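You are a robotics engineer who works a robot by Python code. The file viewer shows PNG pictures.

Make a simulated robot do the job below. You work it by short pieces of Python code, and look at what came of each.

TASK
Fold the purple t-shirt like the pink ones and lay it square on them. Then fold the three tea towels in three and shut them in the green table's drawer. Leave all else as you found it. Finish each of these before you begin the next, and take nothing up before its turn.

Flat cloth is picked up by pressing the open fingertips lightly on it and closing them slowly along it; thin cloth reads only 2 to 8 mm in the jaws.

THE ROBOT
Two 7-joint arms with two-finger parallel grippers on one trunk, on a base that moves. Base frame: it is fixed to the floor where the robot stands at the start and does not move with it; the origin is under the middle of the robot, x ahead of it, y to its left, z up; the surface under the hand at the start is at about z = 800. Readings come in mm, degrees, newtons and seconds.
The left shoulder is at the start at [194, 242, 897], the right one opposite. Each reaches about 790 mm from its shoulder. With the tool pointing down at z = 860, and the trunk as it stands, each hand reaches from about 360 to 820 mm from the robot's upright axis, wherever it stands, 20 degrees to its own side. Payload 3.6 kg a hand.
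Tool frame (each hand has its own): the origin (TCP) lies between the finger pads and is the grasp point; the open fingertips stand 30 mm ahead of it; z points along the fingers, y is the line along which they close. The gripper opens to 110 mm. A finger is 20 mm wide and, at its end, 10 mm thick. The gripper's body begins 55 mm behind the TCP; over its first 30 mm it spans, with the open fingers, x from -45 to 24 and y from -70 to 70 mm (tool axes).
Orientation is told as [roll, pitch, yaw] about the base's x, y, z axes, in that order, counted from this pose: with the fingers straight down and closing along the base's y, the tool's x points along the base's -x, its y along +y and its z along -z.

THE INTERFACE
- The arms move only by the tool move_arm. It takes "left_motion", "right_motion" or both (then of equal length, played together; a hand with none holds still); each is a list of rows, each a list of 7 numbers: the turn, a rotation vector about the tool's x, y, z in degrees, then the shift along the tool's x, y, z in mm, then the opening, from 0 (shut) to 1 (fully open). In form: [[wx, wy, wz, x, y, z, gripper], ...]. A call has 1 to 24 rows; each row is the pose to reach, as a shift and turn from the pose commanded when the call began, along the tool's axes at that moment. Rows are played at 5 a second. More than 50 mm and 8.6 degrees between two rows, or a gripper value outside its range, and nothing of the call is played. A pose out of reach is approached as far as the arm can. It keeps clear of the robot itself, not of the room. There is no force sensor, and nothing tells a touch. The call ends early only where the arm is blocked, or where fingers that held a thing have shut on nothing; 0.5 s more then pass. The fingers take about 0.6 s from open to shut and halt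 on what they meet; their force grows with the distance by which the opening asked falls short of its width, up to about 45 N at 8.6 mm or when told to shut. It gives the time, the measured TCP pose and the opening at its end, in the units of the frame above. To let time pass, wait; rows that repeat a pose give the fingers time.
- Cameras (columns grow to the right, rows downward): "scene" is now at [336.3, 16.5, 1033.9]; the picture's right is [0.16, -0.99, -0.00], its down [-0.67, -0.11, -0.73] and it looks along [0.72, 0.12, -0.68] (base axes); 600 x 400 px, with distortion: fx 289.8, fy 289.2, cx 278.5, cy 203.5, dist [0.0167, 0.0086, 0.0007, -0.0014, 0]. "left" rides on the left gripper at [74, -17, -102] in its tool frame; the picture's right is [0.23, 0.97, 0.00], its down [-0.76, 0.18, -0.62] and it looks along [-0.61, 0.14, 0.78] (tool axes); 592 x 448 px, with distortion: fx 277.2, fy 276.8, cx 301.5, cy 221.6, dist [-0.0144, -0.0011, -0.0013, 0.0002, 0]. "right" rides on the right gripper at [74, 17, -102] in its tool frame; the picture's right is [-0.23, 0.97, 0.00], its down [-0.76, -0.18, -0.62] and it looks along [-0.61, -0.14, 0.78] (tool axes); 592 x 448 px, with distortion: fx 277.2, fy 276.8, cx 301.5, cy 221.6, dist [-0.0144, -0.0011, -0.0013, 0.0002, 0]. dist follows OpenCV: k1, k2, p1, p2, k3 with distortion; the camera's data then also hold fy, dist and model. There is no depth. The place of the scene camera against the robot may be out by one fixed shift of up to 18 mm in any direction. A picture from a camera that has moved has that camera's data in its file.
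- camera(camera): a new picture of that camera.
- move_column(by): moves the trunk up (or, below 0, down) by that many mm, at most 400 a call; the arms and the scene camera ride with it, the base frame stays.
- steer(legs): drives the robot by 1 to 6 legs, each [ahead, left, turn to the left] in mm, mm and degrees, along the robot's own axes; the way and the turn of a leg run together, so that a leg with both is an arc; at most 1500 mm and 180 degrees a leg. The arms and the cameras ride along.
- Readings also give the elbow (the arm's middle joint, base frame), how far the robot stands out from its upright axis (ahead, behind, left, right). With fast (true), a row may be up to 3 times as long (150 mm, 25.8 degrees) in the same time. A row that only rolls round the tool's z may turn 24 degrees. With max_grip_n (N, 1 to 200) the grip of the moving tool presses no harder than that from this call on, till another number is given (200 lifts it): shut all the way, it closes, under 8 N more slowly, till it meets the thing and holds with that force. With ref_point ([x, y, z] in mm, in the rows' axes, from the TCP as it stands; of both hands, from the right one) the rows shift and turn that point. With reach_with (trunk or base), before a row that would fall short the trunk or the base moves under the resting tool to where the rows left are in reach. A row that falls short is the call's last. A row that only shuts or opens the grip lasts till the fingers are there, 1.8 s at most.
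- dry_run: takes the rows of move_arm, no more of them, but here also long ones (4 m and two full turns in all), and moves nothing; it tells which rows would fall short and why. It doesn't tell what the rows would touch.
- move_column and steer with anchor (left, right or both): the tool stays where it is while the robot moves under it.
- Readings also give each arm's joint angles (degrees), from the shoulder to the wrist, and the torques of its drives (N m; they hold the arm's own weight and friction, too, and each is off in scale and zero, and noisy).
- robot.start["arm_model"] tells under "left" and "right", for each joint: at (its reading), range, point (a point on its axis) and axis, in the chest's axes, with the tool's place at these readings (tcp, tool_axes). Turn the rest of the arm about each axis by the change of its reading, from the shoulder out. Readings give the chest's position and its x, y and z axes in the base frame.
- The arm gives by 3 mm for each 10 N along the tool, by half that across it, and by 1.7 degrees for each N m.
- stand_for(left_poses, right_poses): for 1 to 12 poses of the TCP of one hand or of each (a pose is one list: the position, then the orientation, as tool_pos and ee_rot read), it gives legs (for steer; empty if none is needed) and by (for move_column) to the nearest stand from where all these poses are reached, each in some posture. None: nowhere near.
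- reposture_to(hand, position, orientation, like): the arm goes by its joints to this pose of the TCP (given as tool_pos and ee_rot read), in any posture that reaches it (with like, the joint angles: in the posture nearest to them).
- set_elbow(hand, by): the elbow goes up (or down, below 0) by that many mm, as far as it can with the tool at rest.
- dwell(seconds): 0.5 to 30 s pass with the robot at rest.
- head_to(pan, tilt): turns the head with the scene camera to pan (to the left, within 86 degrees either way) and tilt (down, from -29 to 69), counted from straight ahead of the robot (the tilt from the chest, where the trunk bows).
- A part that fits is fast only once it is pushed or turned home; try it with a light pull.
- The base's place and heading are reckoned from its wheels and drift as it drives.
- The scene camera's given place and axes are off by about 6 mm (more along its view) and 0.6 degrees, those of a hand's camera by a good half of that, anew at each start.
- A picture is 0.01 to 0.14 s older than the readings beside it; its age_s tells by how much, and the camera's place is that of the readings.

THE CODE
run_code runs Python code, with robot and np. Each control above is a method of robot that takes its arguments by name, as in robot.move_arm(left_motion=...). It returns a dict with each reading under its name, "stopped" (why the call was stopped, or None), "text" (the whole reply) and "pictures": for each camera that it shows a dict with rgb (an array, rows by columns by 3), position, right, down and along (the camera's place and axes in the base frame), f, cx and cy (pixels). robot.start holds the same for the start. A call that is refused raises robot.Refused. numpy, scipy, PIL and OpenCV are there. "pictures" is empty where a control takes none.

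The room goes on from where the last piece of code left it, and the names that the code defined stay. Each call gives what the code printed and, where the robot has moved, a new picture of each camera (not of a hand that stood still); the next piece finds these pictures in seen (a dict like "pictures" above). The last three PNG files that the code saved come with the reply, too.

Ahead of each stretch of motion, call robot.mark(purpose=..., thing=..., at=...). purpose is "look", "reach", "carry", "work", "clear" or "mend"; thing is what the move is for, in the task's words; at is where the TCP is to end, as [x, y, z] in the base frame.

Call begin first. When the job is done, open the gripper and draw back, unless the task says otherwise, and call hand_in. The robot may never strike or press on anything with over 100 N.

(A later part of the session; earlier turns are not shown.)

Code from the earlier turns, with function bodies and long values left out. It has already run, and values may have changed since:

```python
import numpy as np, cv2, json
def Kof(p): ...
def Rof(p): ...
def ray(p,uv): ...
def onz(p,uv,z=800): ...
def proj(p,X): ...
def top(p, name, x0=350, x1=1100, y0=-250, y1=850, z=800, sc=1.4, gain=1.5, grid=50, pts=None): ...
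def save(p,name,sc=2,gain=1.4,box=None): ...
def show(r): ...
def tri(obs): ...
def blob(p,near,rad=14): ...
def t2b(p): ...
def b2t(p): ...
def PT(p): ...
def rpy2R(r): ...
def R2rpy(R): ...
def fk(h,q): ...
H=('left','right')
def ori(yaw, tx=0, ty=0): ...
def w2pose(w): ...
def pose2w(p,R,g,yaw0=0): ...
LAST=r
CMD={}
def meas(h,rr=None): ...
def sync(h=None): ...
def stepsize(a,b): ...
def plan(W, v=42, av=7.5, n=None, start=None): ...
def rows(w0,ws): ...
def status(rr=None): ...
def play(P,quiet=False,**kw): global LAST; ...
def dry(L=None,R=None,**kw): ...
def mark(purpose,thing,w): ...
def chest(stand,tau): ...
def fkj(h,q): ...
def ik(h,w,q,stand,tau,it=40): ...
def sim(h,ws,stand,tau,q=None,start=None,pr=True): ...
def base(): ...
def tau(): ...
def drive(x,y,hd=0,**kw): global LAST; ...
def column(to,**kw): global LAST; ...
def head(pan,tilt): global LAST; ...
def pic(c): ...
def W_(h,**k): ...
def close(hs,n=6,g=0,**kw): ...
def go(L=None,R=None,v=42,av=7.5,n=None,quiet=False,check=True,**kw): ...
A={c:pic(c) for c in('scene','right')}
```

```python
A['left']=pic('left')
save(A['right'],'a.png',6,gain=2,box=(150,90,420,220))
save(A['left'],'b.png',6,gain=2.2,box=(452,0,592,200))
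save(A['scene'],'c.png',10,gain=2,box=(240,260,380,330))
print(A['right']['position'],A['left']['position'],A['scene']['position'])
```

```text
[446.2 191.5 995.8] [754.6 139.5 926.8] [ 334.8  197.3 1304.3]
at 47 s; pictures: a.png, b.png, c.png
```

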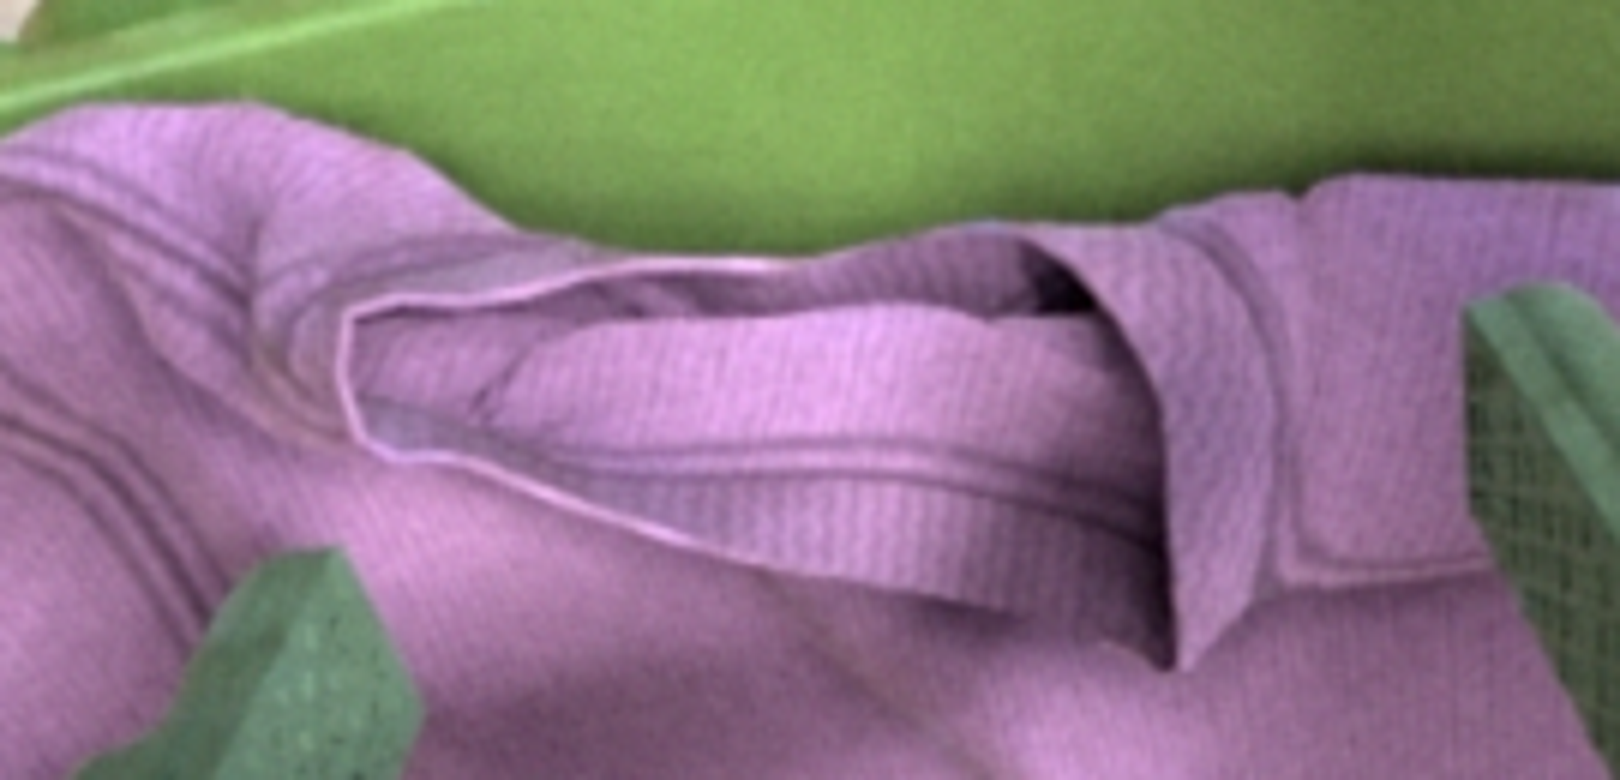

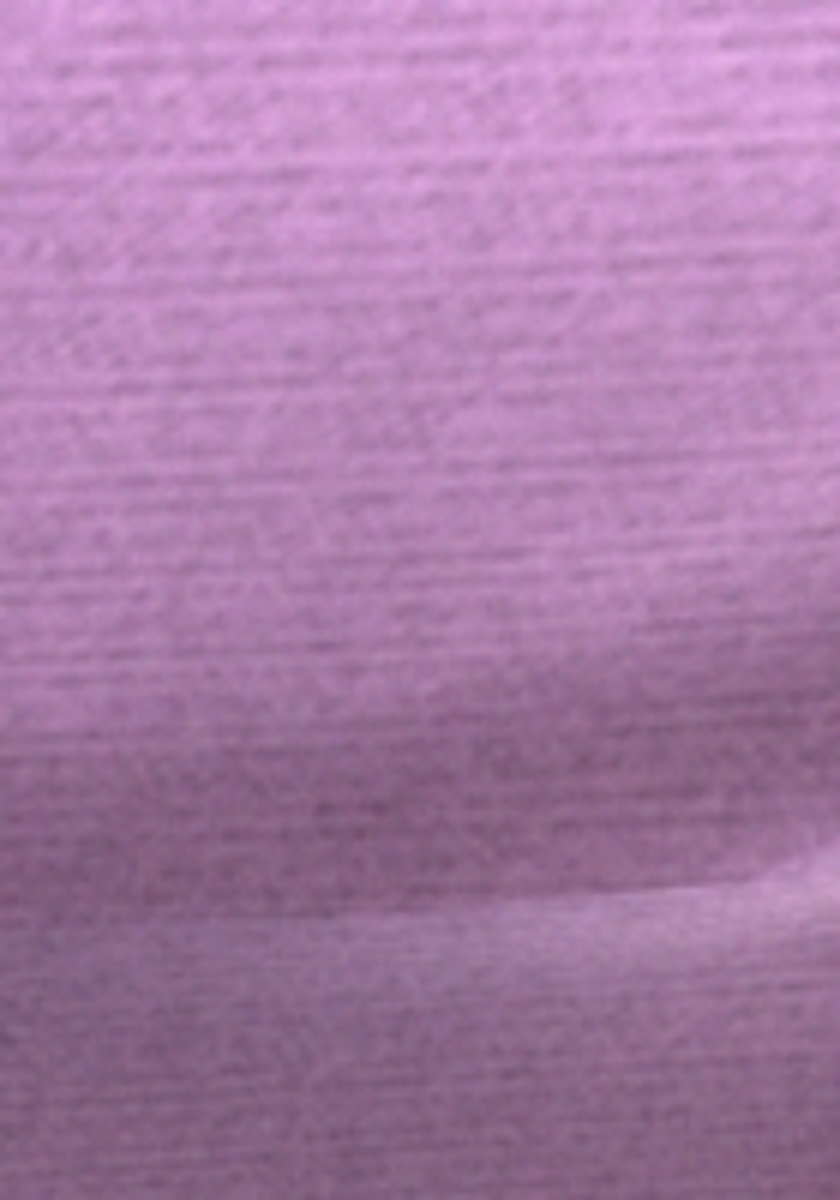

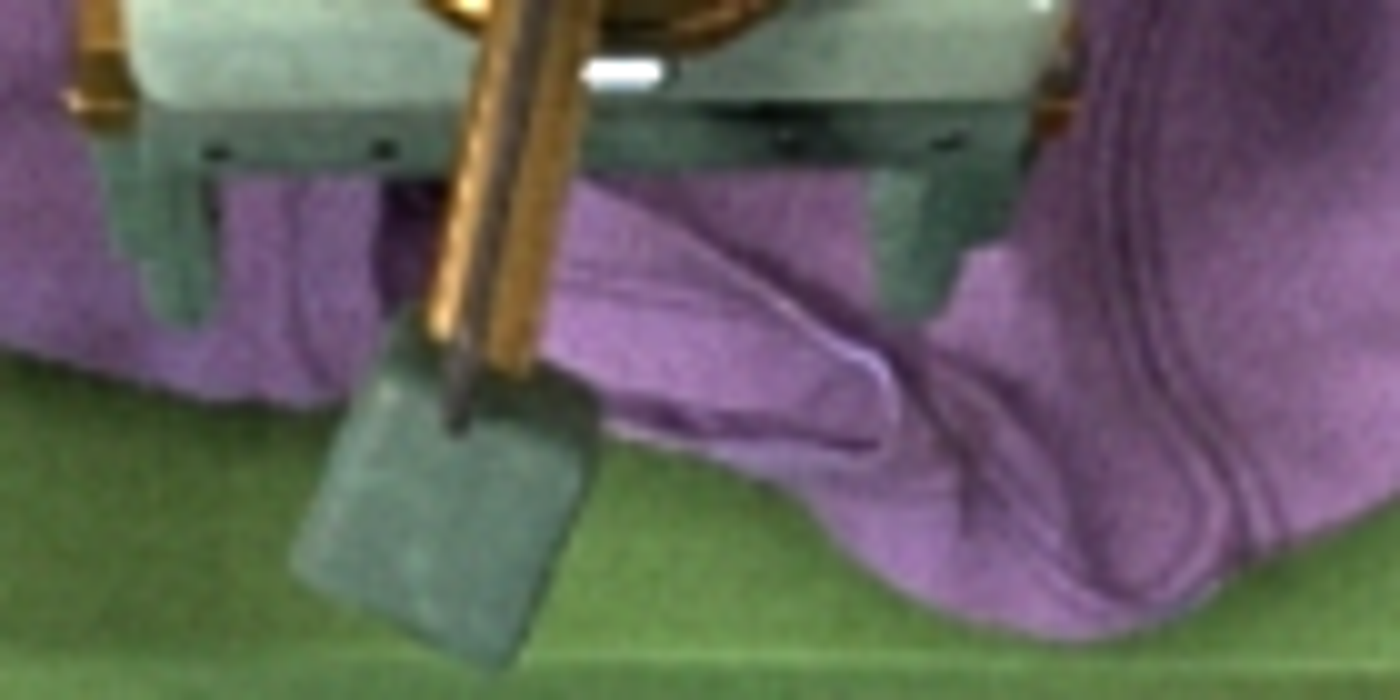

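```python
mark('mend','purple t-shirt',[562,204,836])
go(R=[[555,202,830,0,-8,0,40],[563,204,806,0,-10,0,36]],v=[30,12])
A['r0']=pic('right')
close(['right'],n=4)
save(A['r0'],'a.png',4,gain=2,box=(150,60,450,260))
save(pic('right'),'b.png',4,gain=2,box=(150,60,450,260))
```

```text
left cmd [757. 215. 794.  75.   0.   0.  45.] meas [757.3 215.4 795.9  74.7   0.1   0.2  45. ] q [  88   -5 -108   38 -108   85  -86] tq [14.62, -0.61, 3.62, -1.02]
right cmd [563. 204. 806.   0. -10.   0.  36.] meas [562.3 204.4 805.4  -0.1  -9.9   0.   35.1] q [  96    6 -114   90 -105   79 -121] tq [15.87, -0.17, 6.38, 1.55]
base [160.1 200.2] 0.0 trunk [-290.0, 474.0] t 48.5 stopped None
left cmd [757. 215. 794.  75.   0.   0.  45.] meas [757.3 215.4 795.9  74.7   0.1   0.2  45. ] q [  88   -5 -108   38 -108   85  -86] tq [14.84, -0.39, 3.49, -0.88]
right cmd [563. 204. 806.   0. -10.   0.   0.] meas [563.3 204.8 805.2  -0.1  -9.9   0.1   2.7] q [  96    6 -114   90 -105   79 -121] tq [15.49, -0.78, 6.2, 1.46]
base [160.1 200.2] 0.0 trunk [-290.0, 474.0] t 49.8 stopped None
at 50 s; pictures: scene, right, a.png, b.png
```

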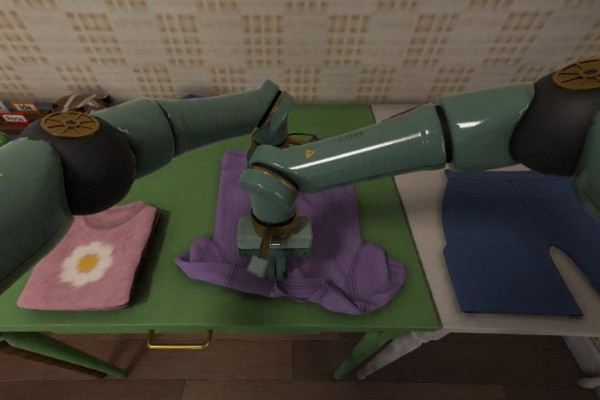

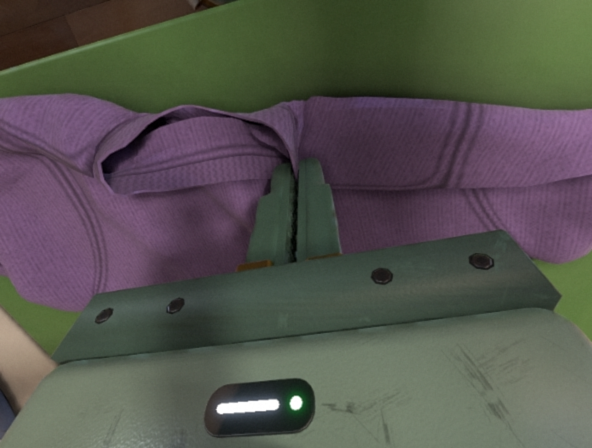

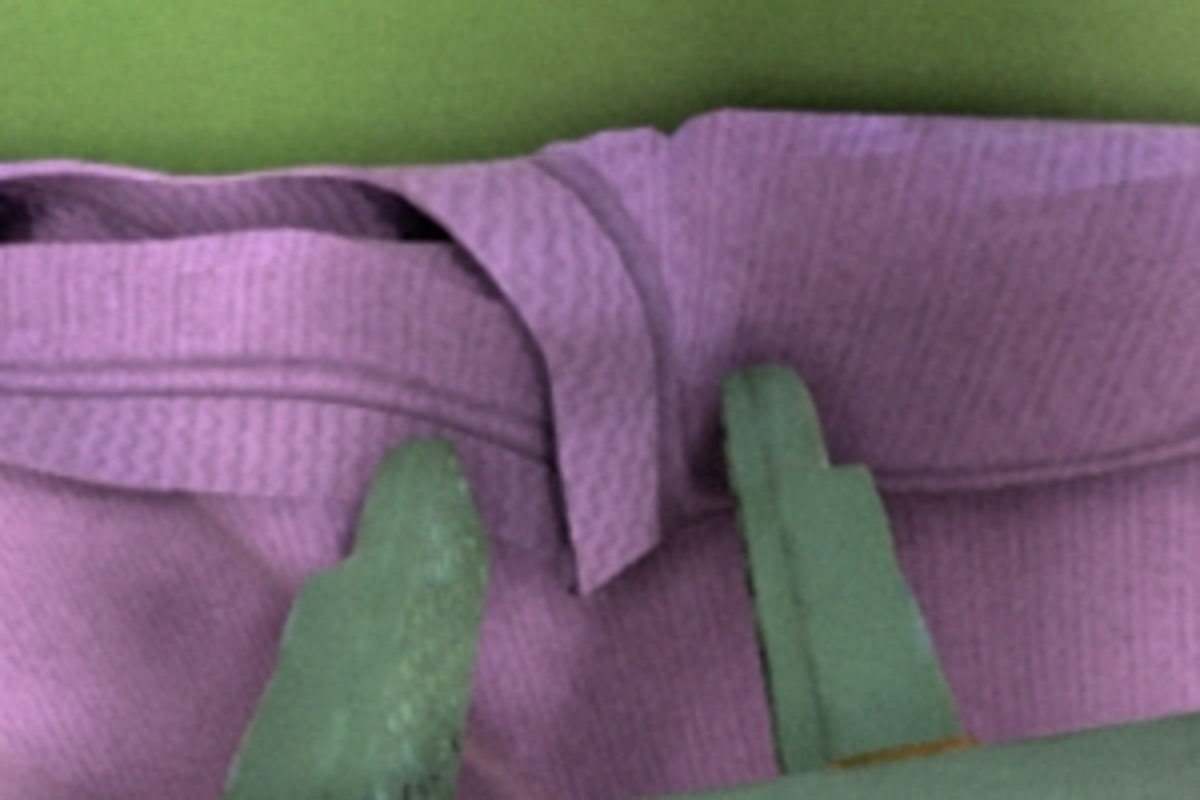

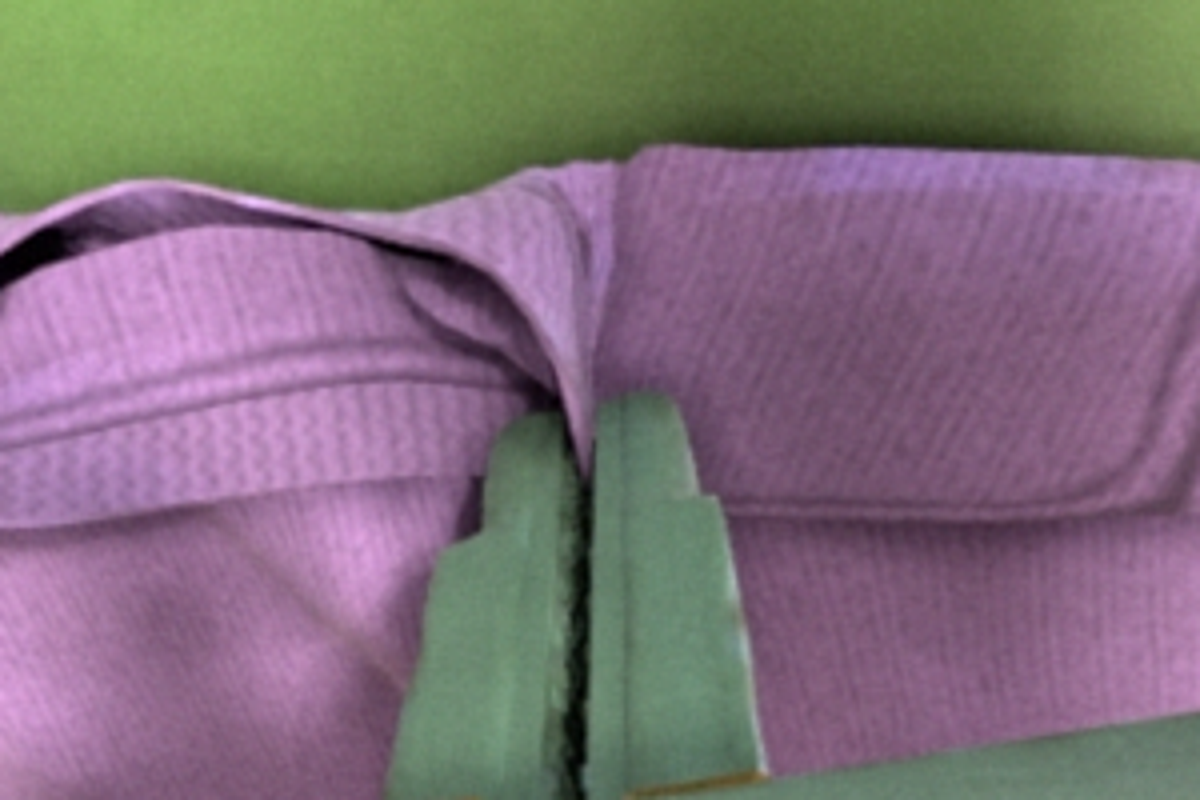

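```python
mark('mend','purple t-shirt',[466,226,845])
go(R=[[550,208,850,0,-5,0,0],[515,220,910,0,8,0,0],[478,226,860,0,12,0,0],[466,226,818,0,14,0,0]],v=25)
```

```text
NOT MOVED: right hand would fall short: row 8, 9, 10 (row 8: the arm would meet the robot's body; short by 3.0 mm and 0.0 degrees; the last pose is in reach with the trunk moved by 50.0 mm; with reach_with the robot looks for a place from which the rows are in reach)
{'right': array([[557.4, 205.6, 828.4,   0. ,  -7.8,   0. ,   0. ],
       [550. , 208. , 850. ,   0. ,  -5. ,   0. ,   0. ],
       [539.9, 211.7, 874.9,   0. ,  -0.7,   0. ,   0. ],
       [527.6, 216.3, 899.1,   0. ,   4.4,   0. ,   0. ],
       [515. , 220. , 910. ,   0. ,   8. ,   0. ,   0. ],
       [501.8, 222.7, 901.2,   0. ,   9.7,   0. ,   0. ],
       [488.4, 225. , 881.3,   0. ,  10.9,   0. ,   0. ],
       [478. , 226. , 860. ,   0. ,  12. ,   0. ,   0. ],
       [470.9, 226. , 840. ,   0. ,  13.1,   0. ,   0. ],
       [466. , 226. , 818. ,   0. ,  14. ,   0. ,   0. ]])}
Traceback (most recent call last):
  File "code29", line 3, in <module>
    go(R=[[550,208,850,0,-5,0,0],[515,220,910,0,8,0,0],[478,226,860,0,12,0,0],[466,226,818,0,14,0,0]],v=25)
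    ~~^^^^^^^^^^^^^^^^^^^^^^^^^^^^^^^^^^^^^^^^^^^^^^^^^^^^^^^^^^^^^^^^^^^^^^^^^^^^^^^^^^^^^^^^^^^^^^^^^^^^^
  File "code23", line 9, in go
    print('NOT MOVED:',rr['text']); print({h:P[h][ii] for h in P}); raise RuntimeError('dry')
                                                                    ^^^^^^^^^^^^^^^^^^^^^^^^^
RuntimeError: dry
at 50 s; pictures: scene
```

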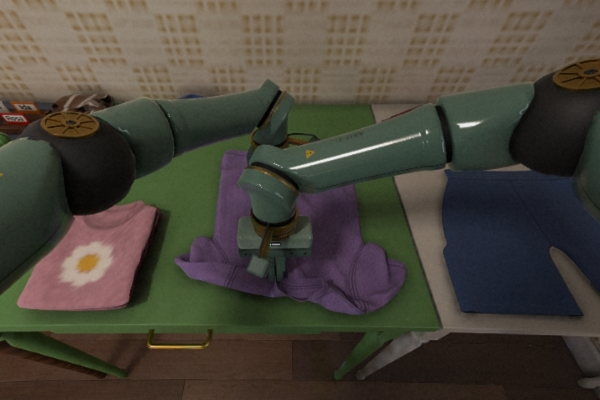

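```python
go(R=[[550,208,850,0,-6,0,0],[515,220,910,0,0,0,0],[478,226,860,0,2,0,0],[466,226,818,0,2,0,0]],v=25)
A={c:pic(c) for c in('scene','right')}
save(A['scene'],'a.png',6,gain=1.8,box=(160,190,420,360))
```

```text
left cmd [757. 215. 794.  75.   0.   0.  45.] meas [755.2 214.6 795.9  74.7  -0.3   0.1  45. ] q [  88   -5 -108   38 -108   85  -86] tq [15.34, 0.81, 3.35, -2.26]
right cmd [466. 226. 818.   0.   2.   0.   0.] meas [468.6 226.2 818.1   0.    2.6   0.4   2.7] q [  99    0 -117  114 -127   79  -84] tq [9.83, -2.44, 6.62, 4.73]
base [160.1 200.2] 0.0 trunk [-290.0, 474.0] t 52.2 stopped None
at 52 s; pictures: scene, right, a.png
```

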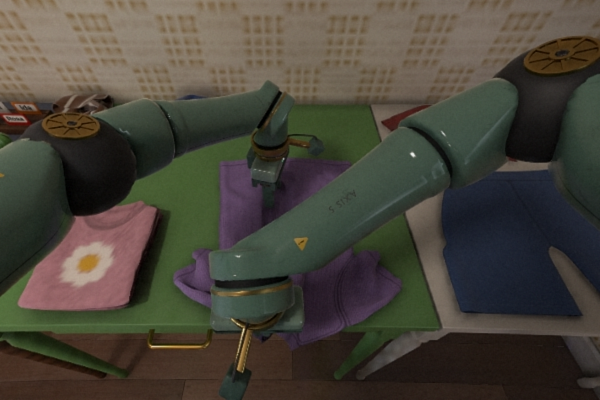

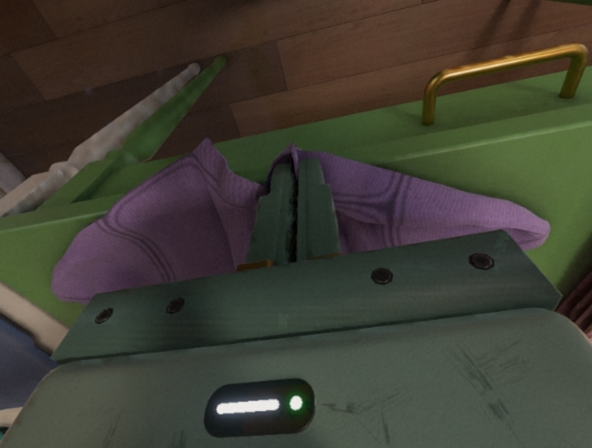

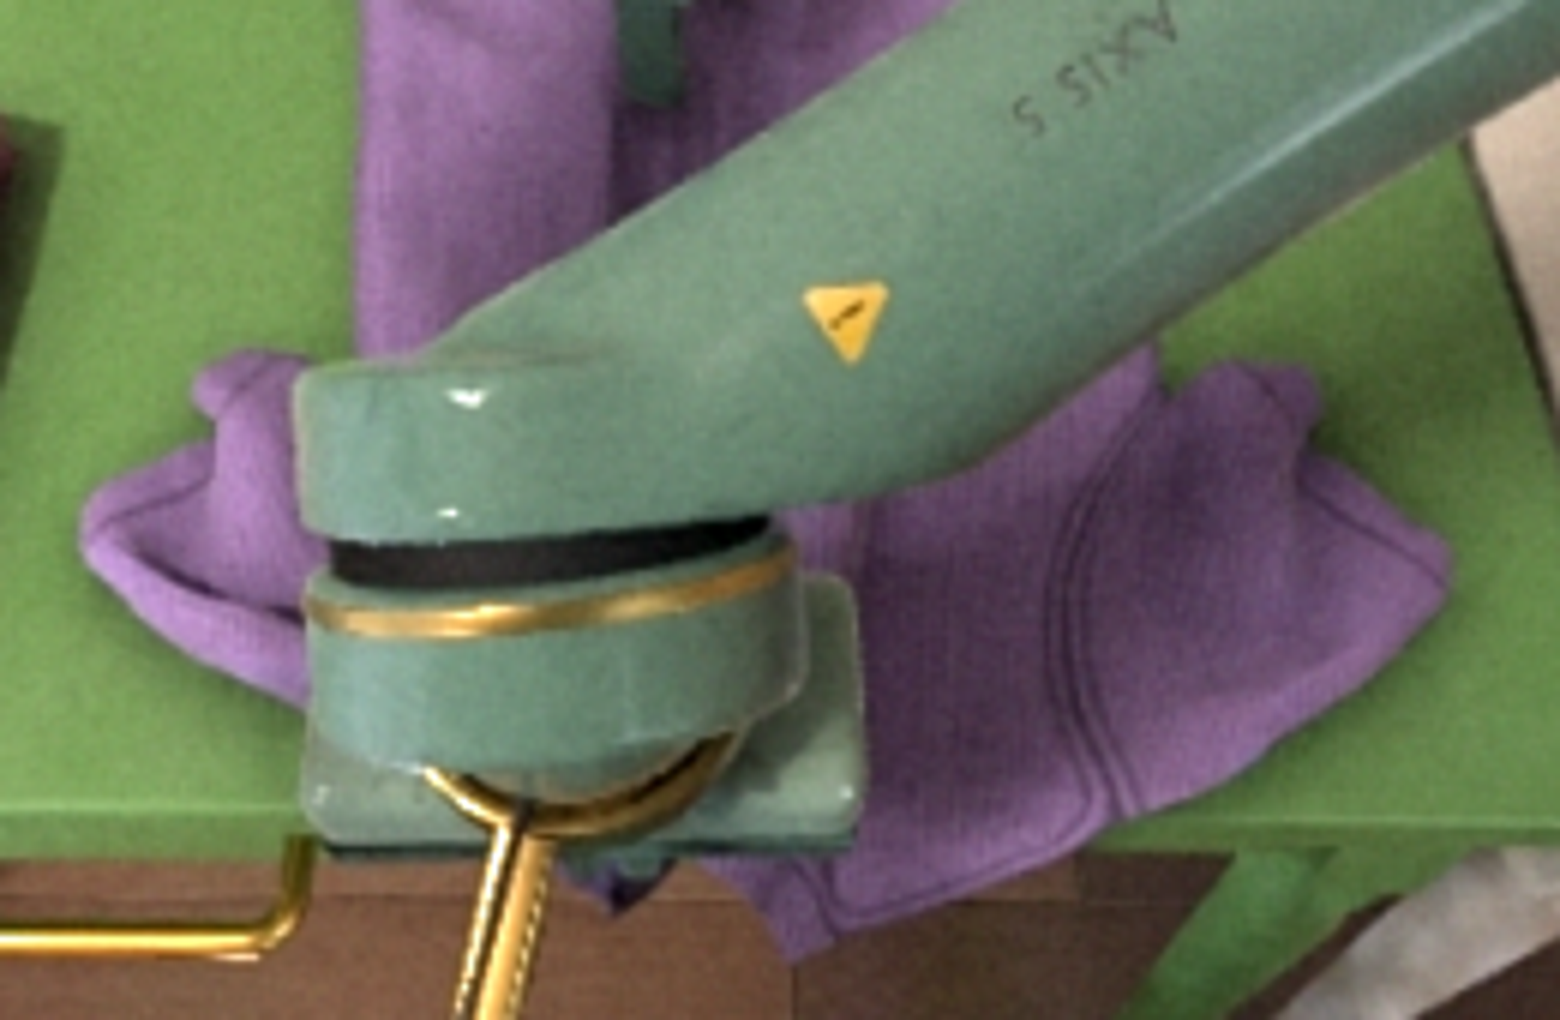

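```python
mark('clear','purple t-shirt',[560,-40,980])
go([W_('left'),W_('left',z=830),[700,330,900,50,0,0,45],[640,420,950,20,0,0,45]],
   [W_('right',x=470,g=24),W_('right',x=470,z=850,g=28),[510,90,910,0,0,0,40],[560,-50,950,0,0,0,45]],v=[20,20,42,42],n=[2,0,0,0])
A={c:pic(c) for c in('scene','left','right')}
top(A['scene'],'a.png',x0=380,x1=1000,y0=-120,y1=520,sc=2,z=802,gain=1.7)
```

```text
left cmd [640. 420. 950.  20.   0.   0.  45.] meas [640.4 420.4 949.9  19.8   0.2   0.1  45. ] q [ 117   46 -114  108 -108   90 -129] tq [13.87, -1.4, 6.91, -1.37]
right cmd [560. -50. 950.   0.   0.   0.  45.] meas [559.  -49.8 947.5  -0.1  -0.2   0.2  44.6] q [ 127   56 -124  127 -109   86 -140] tq [12.35, -3.35, 6.04, 0.35]
base [160.1 200.2] 0.0 trunk [-290.0, 474.0] t 55.3 stopped None
at 55 s; pictures: scene, right, left, a.png
```

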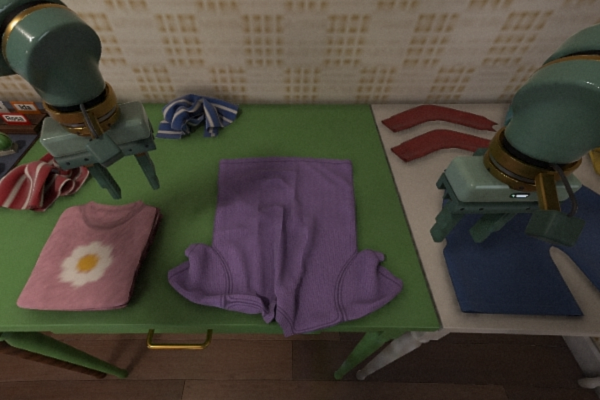

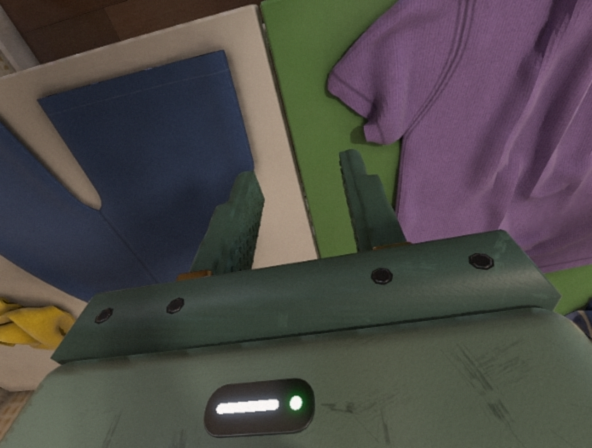

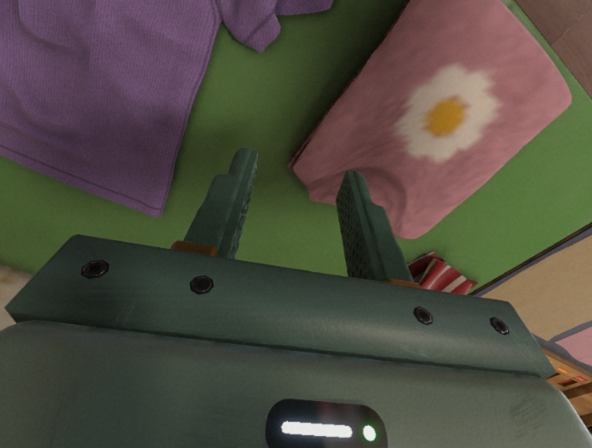

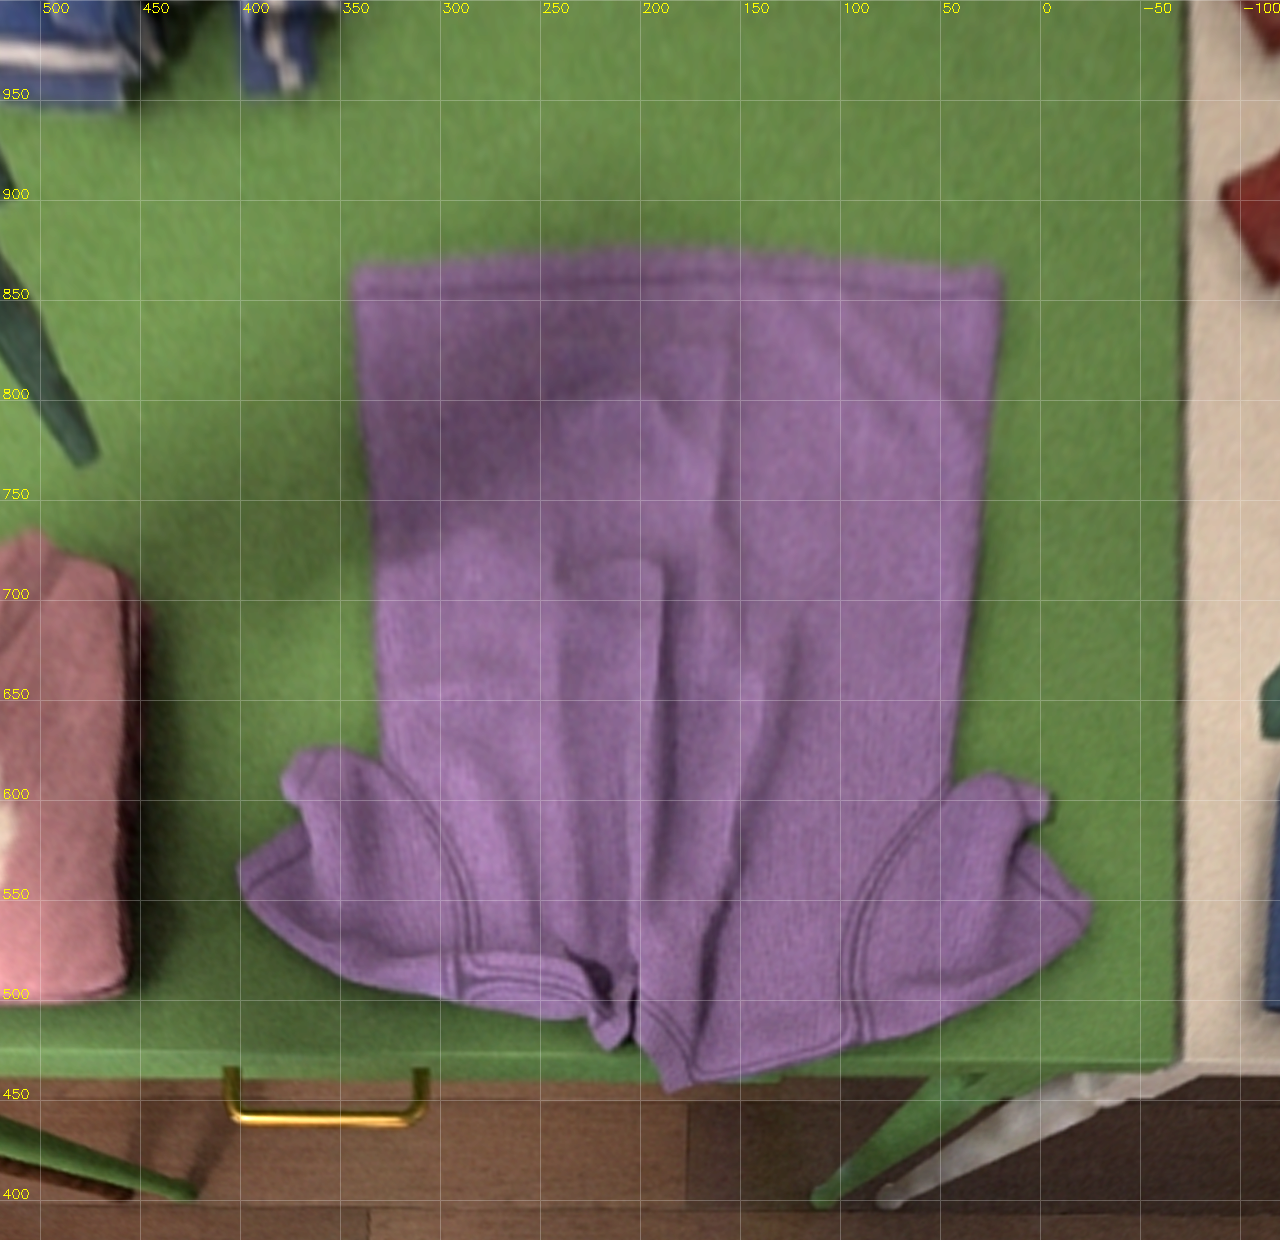

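```python
def segd(a,b,c,d):
    t=np.linspace(0,1,12)[:,None]; X=a+(b-a)*t; Y=c+(d-c)*t
    return np.linalg.norm(X[:,None]-Y[None],axis=2).min()
def caps(P,w):
    p,R=w2pose(w)
    return [(P[1],P[3],55),(P[3],P[5],50),(P[5],p-80*R[:,2],50),(p-70*R[:,2]-55*R[:,1],p-70*R[:,2]+55*R[:,1],30),(p+R@[74,0,-102],p+R@[74,0,-110],25),(p-50*R[:,2],p+25*R[:,2],18)]
def clear2(Ls,Rs,stand,tau_,ql=None,qr=None,pr=True):
    ql=LAST['left_joint angles'] if ql is None else ql; qr=LAST['right_joint angles'] if qr is None else qr
    pl,prr=np.array(CMD['left']),np.array(CMD['right']); out=[]
    c,C=chest(stand,tau_); hd=c+C@np.array([45,0,150])
    for wl,wr in zip(Ls,Rs):
        wl=np.array(wl,float);wr=np.array(wr,float)
        for x in np.linspace(pl,wl,4)[1:]: ql,el,Pl=ik('left',x,ql,stand,tau_,it=20)
        for x in np.linspace(prr,wr,4)[1:]: qr,er,Pr=ik('right',x,qr,stand,tau_,it=20)
        pl,prr=wl,wr
        cl,cr=caps(Pl,wl),caps(Pr,wr)
        d=min(segd(a,b,c_,d_)-r1-r2 for a,b,r1 in cl for c_,d_,r2 in cr)
        dh=min(segd(a,b,hd,hd)-r1-85 for a,b,r1 in cl[1:]+cr[1:])
        out.append((round(el),round(er),round(d),round(dh),round(np.linalg.norm(Pl[5]-Pl[1])),round(np.linalg.norm(Pr[5]-Pr[1]))))
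    if pr: print(stand,tau_,out)
    return out
for ys in (200,140,90):
  for ta in (130,200):
    Ls=[[860,32,797,0,25,0,0],[860,95,870,0,25,0,0],[860,160,810,0,25,0,0],[860,160,810,0,25,0,0]]
    Rs=[[555,-60,801,0,0,0,0],[555,60,930,0,0,0,0],[555,170,900,0,0,0,0],[555,235,815,0,0,0,0]]
    clear2(Ls,Rs,(160,ys,0),ta)
```

```text
(160, 200, 0) 130 [(27, 0, 127, 125, 590, 252), (0, 0, 79, 75, 582, 305), (0, 0, 67, 34, 542, 347), (0, 0, 38, 69, 542, 375)]
(160, 200, 0) 200 [(46, 0, 127, 161, 596, 289), (4, 0, 55, 132, 599, 308), (0, 0, 43, 105, 573, 355), (0, 0, 10, 144, 573, 398)]
(160, 140, 0) 130 [(0, 0, 124, 132, 580, 255), (0, 0, 90, 36, 548, 330), (0, 0, 68, 34, 513, 386), (0, 0, 36, 72, 513, 421)]
(160, 140, 0) 200 [(10, 0, 113, 158, 599, 291), (0, 0, 76, 106, 571, 332), (0, 0, 51, 102, 546, 393), (0, 0, 17, 137, 546, 441)]
(160, 90, 0) 130 [(0, 0, 127, 123, 552, 268), (0, 0, 92, 15, 524, 357), (0, 0, 65, 46, 494, 423), (0, 0, 32, 70, 494, 462)]
(160, 90, 0) 200 [(0, 0, 116, 182, 584, 302), (0, 0, 83, 94, 548, 359), (0, 0, 53, 101, 528, 429), (0, 0, 15, 128, 528, 481)]
at 55 s; pictures: none, as the robot has not moved
```

```python
mark('reach','purple t-shirt',[566,380,830])
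go([[585,385,880,0,0,0,40],[566,380,835,0,0,0,32]],[[552,-15,880,0,0,0,40],[551,3,835,0,0,0,36]],v=[42,25])
A={c:pic(c) for c in('scene','left','right')}
top(A['left'],'a.png',x0=460,x1=660,y0=260,y1=460,sc=5,z=800,grid=20,gain=2)
top(A['right'],'b.png',x0=460,x1=660,y0=-80,y1=120,sc=5,z=804,grid=20,gain=1.7)
```

```text
left cmd [566. 380. 835.   0.   0.   0.  32.] meas [566.2 380.8 834.9  -0.1   0.    0.1  31.5] q [ 104   42 -120  120 -122   77 -123] tq [12.6, 0.48, 6.26, 0.61]
right cmd [551.   3. 835.   0.   0.   0.  36.] meas [551.3   3.  833.5  -0.   -0.1   0.3  35.7] q [ 107   44 -125  123 -122   74 -120] tq [13.46, -0.96, 6.06, 1.75]
base [160.1 200.2] 0.0 trunk [-290.0, 474.0] t 57.6 stopped None
at 58 s; pictures: scene, right, left, a.png, b.png
```

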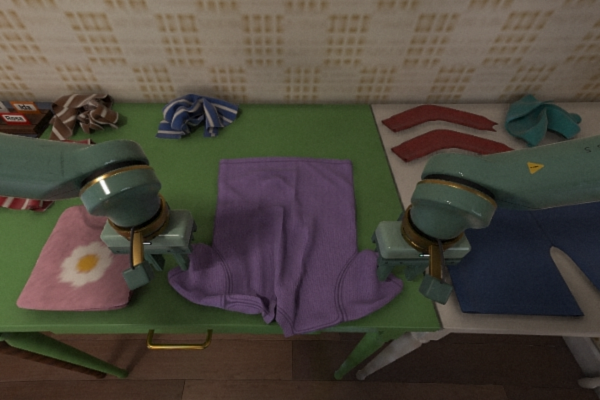

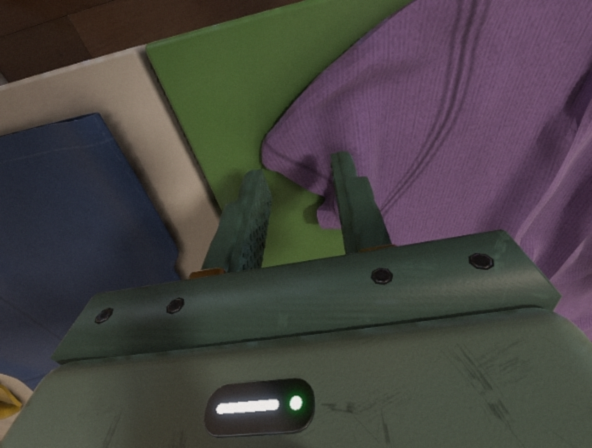

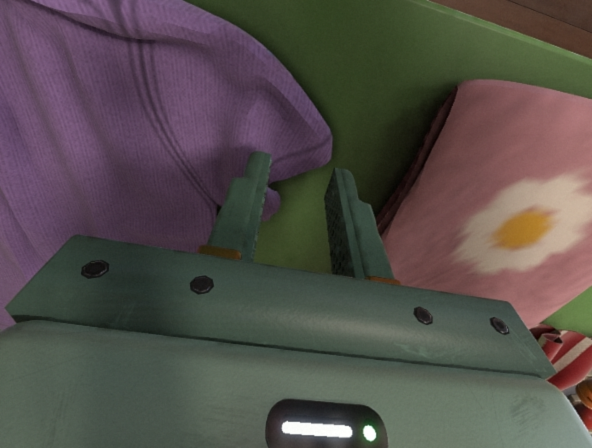

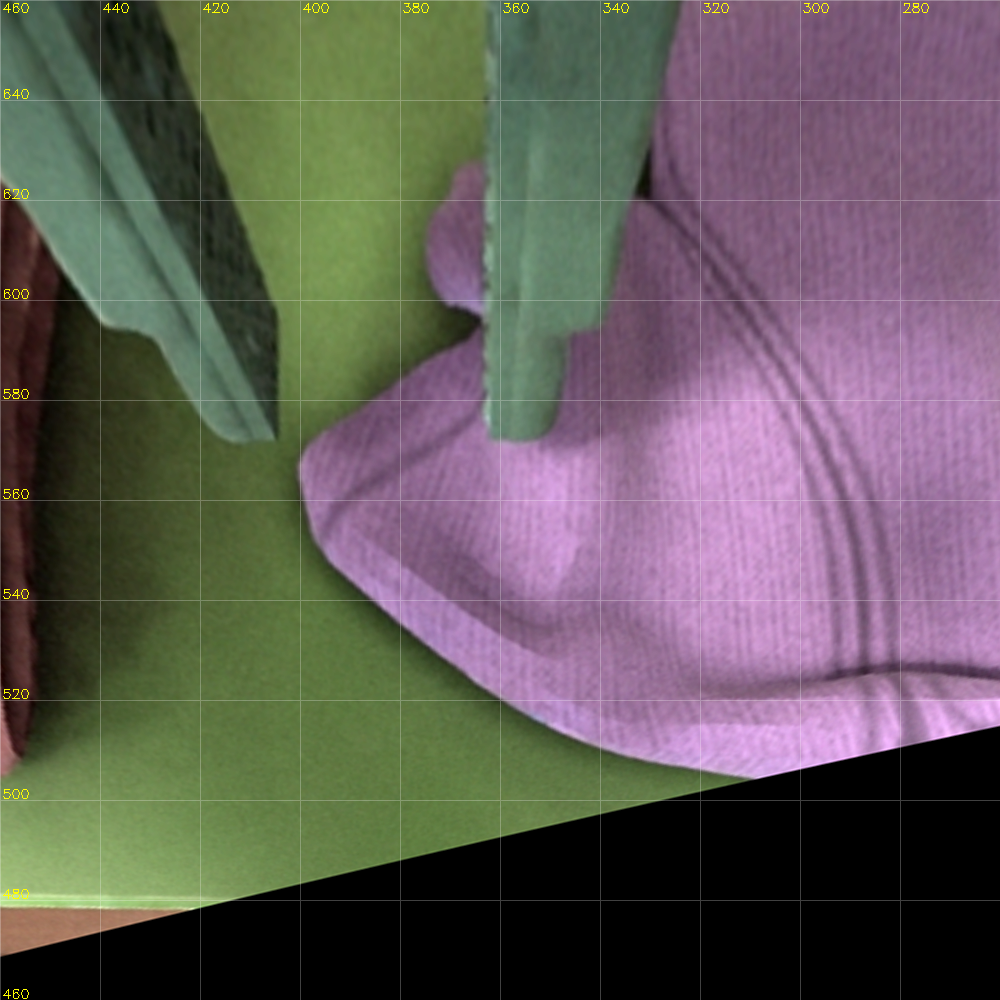

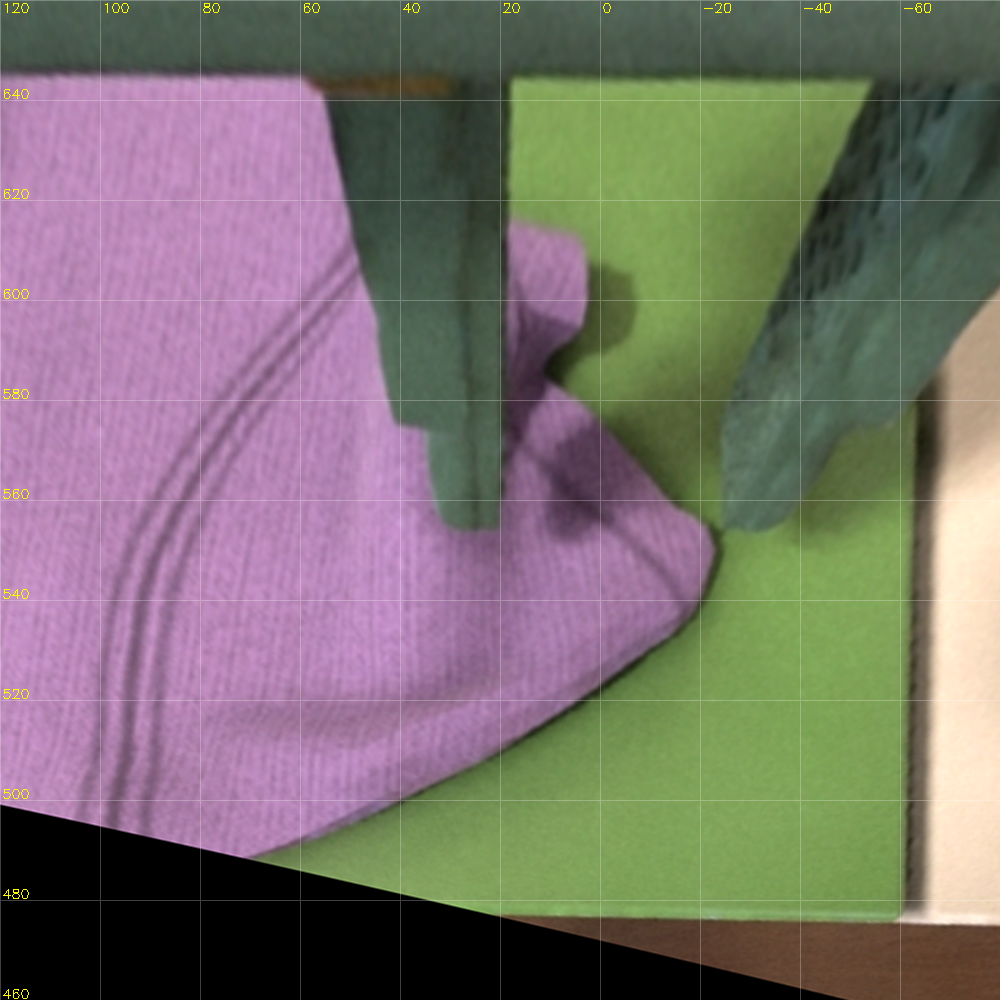

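```python
go([[560,378,815,0,0,0,34],[560,378,795,0,0,0,34]],[[545,2,820,0,0,0,34],[545,2,800,0,0,0,34]],v=[20,10])
mark('mend','purple t-shirt',CMD['left'])
close(H,n=5)
```

```text
left cmd [560. 378. 795.   0.   0.   0.  34.] meas [560.5 378.4 797.    0.    0.1   0.1  33.4] q [  99   40 -121  117 -127   74 -120] tq [10.95, 0.95, 5.12, 0.77]
right cmd [545.   2. 800.   0.   0.   0.  34.] meas [544.4   2.1 801.3   0.1  -0.    0.3  31.7] q [ 103   43 -126  121 -126   70 -117] tq [11.36, -0.2, 4.22, 2.16]
base [160.1 200.2] 0.0 trunk [-290.0, 474.0] t 59.1 stopped None
left cmd [560. 378. 795.   0.   0.   0.   0.] meas [560.3 378.5 797.1   0.    0.   -0.2   2.5] q [  99   41 -121  117 -126   74 -120] tq [10.98, 0.17, 5.4, 0.7]
right cmd [545.   2. 800.   0.   0.   0.   0.] meas [544.7   2.7 801.2   0.1   0.2   0.    2.5] q [ 103   42 -126  122 -126   71 -117] tq [11.41, -1.26, 4.04, 2.1]
base [160.1 200.2] 0.0 trunk [-290.0, 474.0] t 61.5 stopped None
at 62 s; pictures: scene, right, left
```

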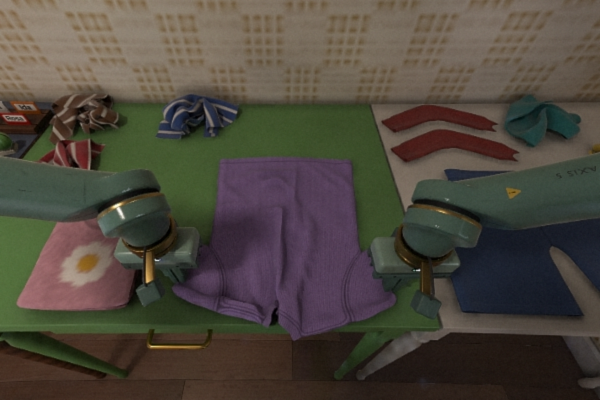

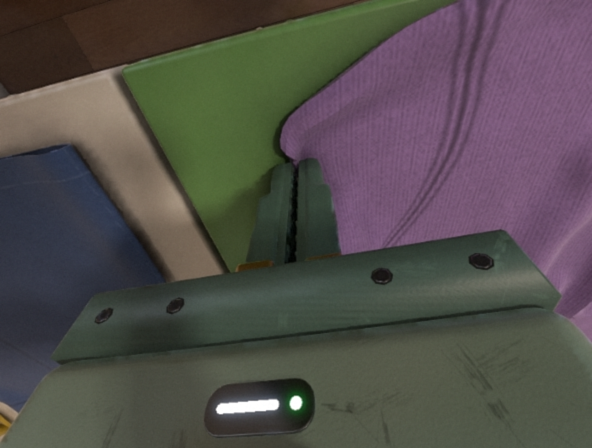

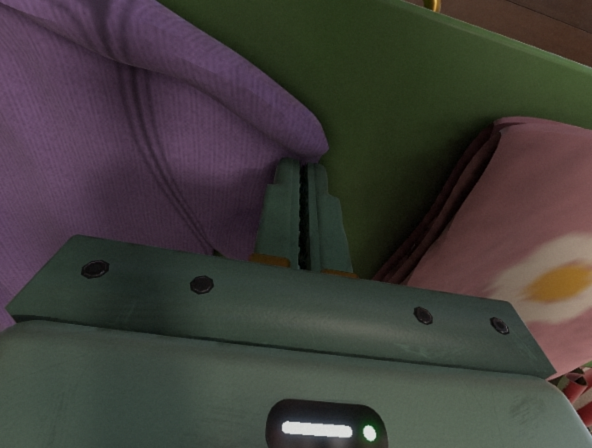

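```python
mark('mend','purple t-shirt',[548,400,890])
go([[558,382,820,0,0,0,0],[548,400,860,0,0,0,0]],[[546,-6,825,0,0,0,0],[548,-38,865,0,0,0,0]],v=14)
A={c:pic(c) for c in('scene','left','right')}
save(A['scene'],'a.png',5,gain=1.8,box=(130,140,440,360))
```

```text
left cmd [548. 400. 860.   0.   0.   0.   0.] meas [547.9 400.4 860.2  -0.   -0.1   0.2   2.5] q [ 108   48 -120  126 -122   80 -124] tq [11.02, -0.63, 6.51, 0.24]
right cmd [548. -38. 865.   0.   0.   0.   0.] meas [548.1 -37.6 864.2   0.1   0.1   0.2   2.5] q [ 114   53 -126  127 -119   77 -128] tq [11.72, -2.07, 5.34, 1.48]
base [160.2 200.2] 0.0 trunk [-290.0, 474.0] t 63.3 stopped None
at 64 s; pictures: scene, right, left, a.png
```

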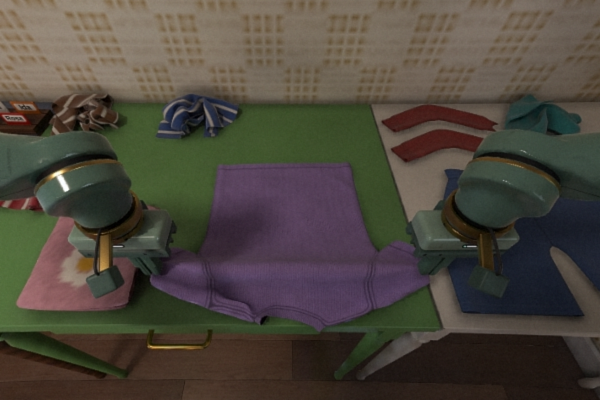

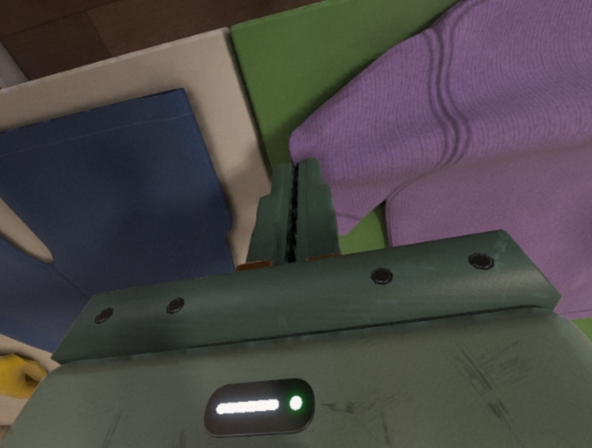

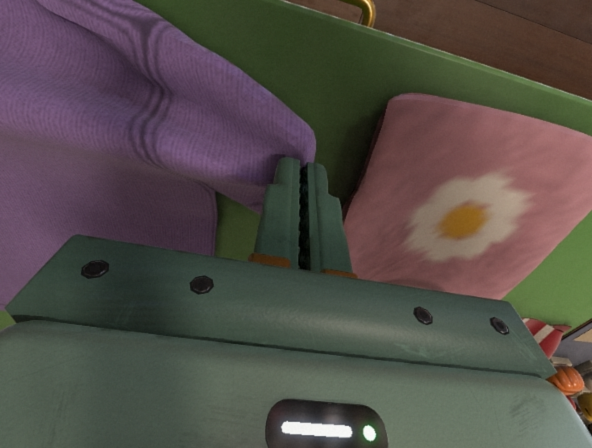

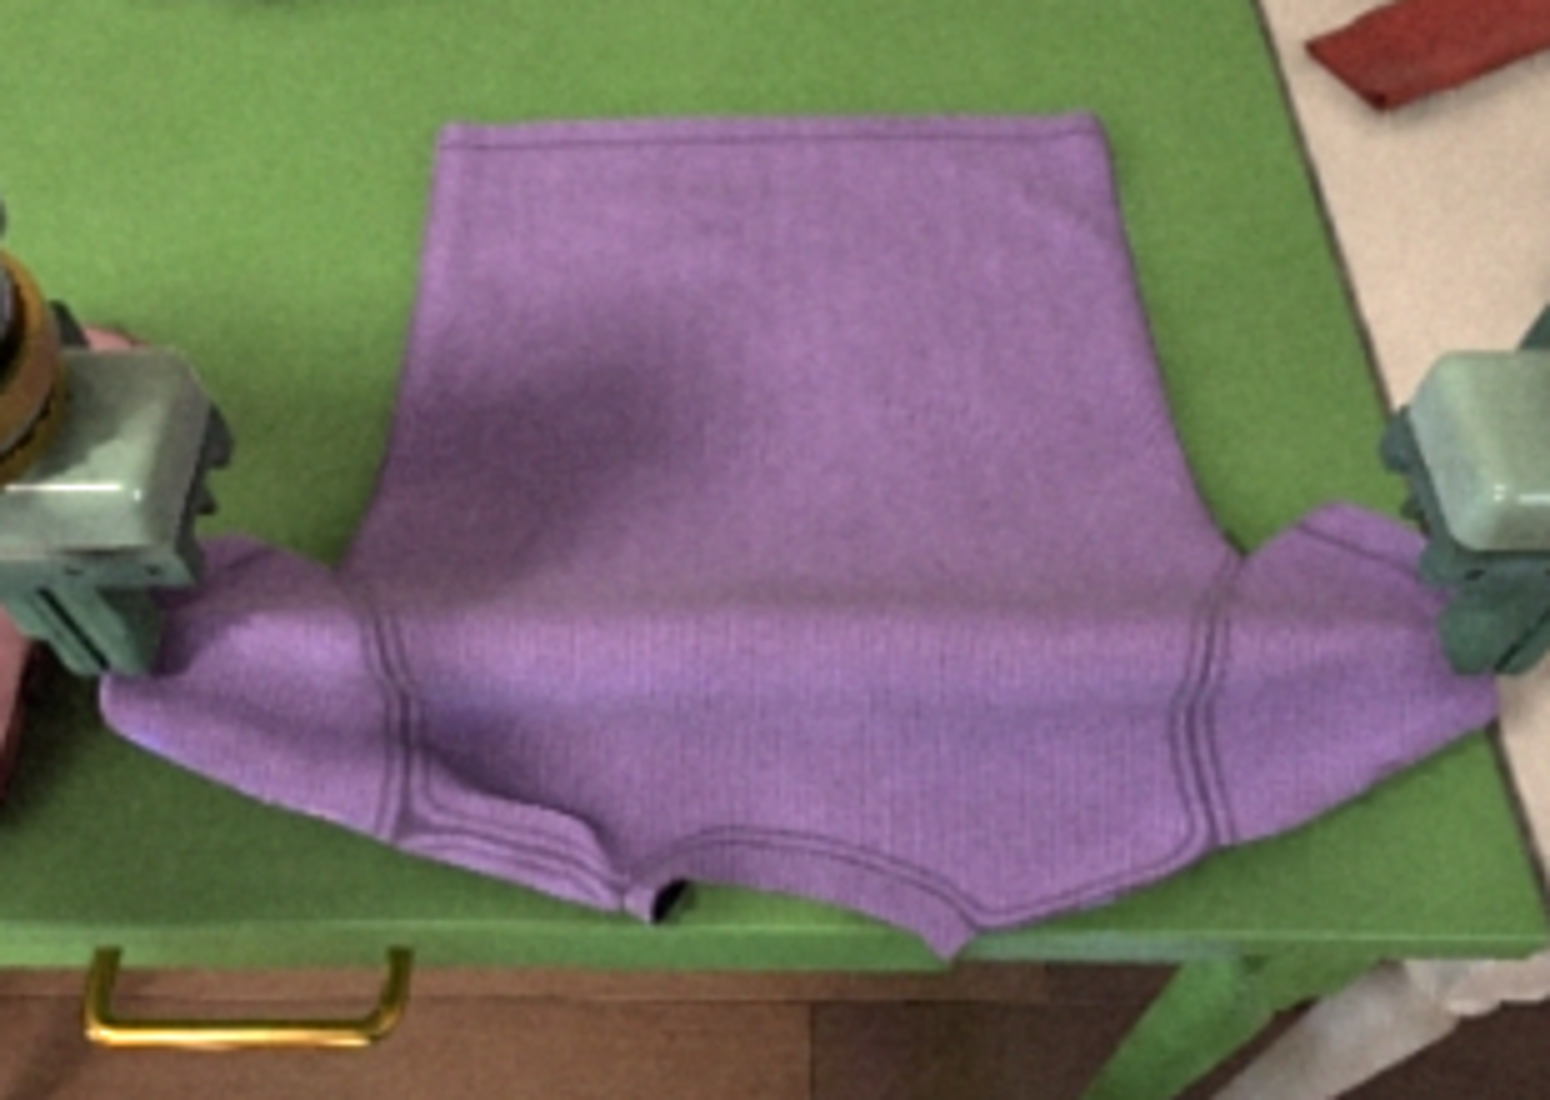

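```python
go([[515,404,915,0,0,0,0]],[[515,-44,920,0,0,0,0]],v=25)
A={c:pic(c) for c in('scene','left','right')}
save(A['scene'],'a.png',4,gain=1.8,box=(100,140,480,400))
```

```text
left cmd [515. 404. 915.   0.   0.   0.   0.] meas [515.4 404.5 914.7   0.1  -0.1  -0.    2.5] q [ 116   53 -118  136 -118   87 -124] tq [9.81, -1.06, 5.59, -0.37]
right cmd [515. -44. 920.   0.   0.   0.   0.] meas [515.1 -44.  918.9   0.    0.1   0.2   2.5] q [ 123   59 -125  136 -116   84 -130] tq [9.83, -2.89, 5.18, 1.13]
base [160.1 200.2] 0.0 trunk [-290.0, 474.0] t 64.8 stopped None
at 65 s; pictures: scene, right, left, a.png
```

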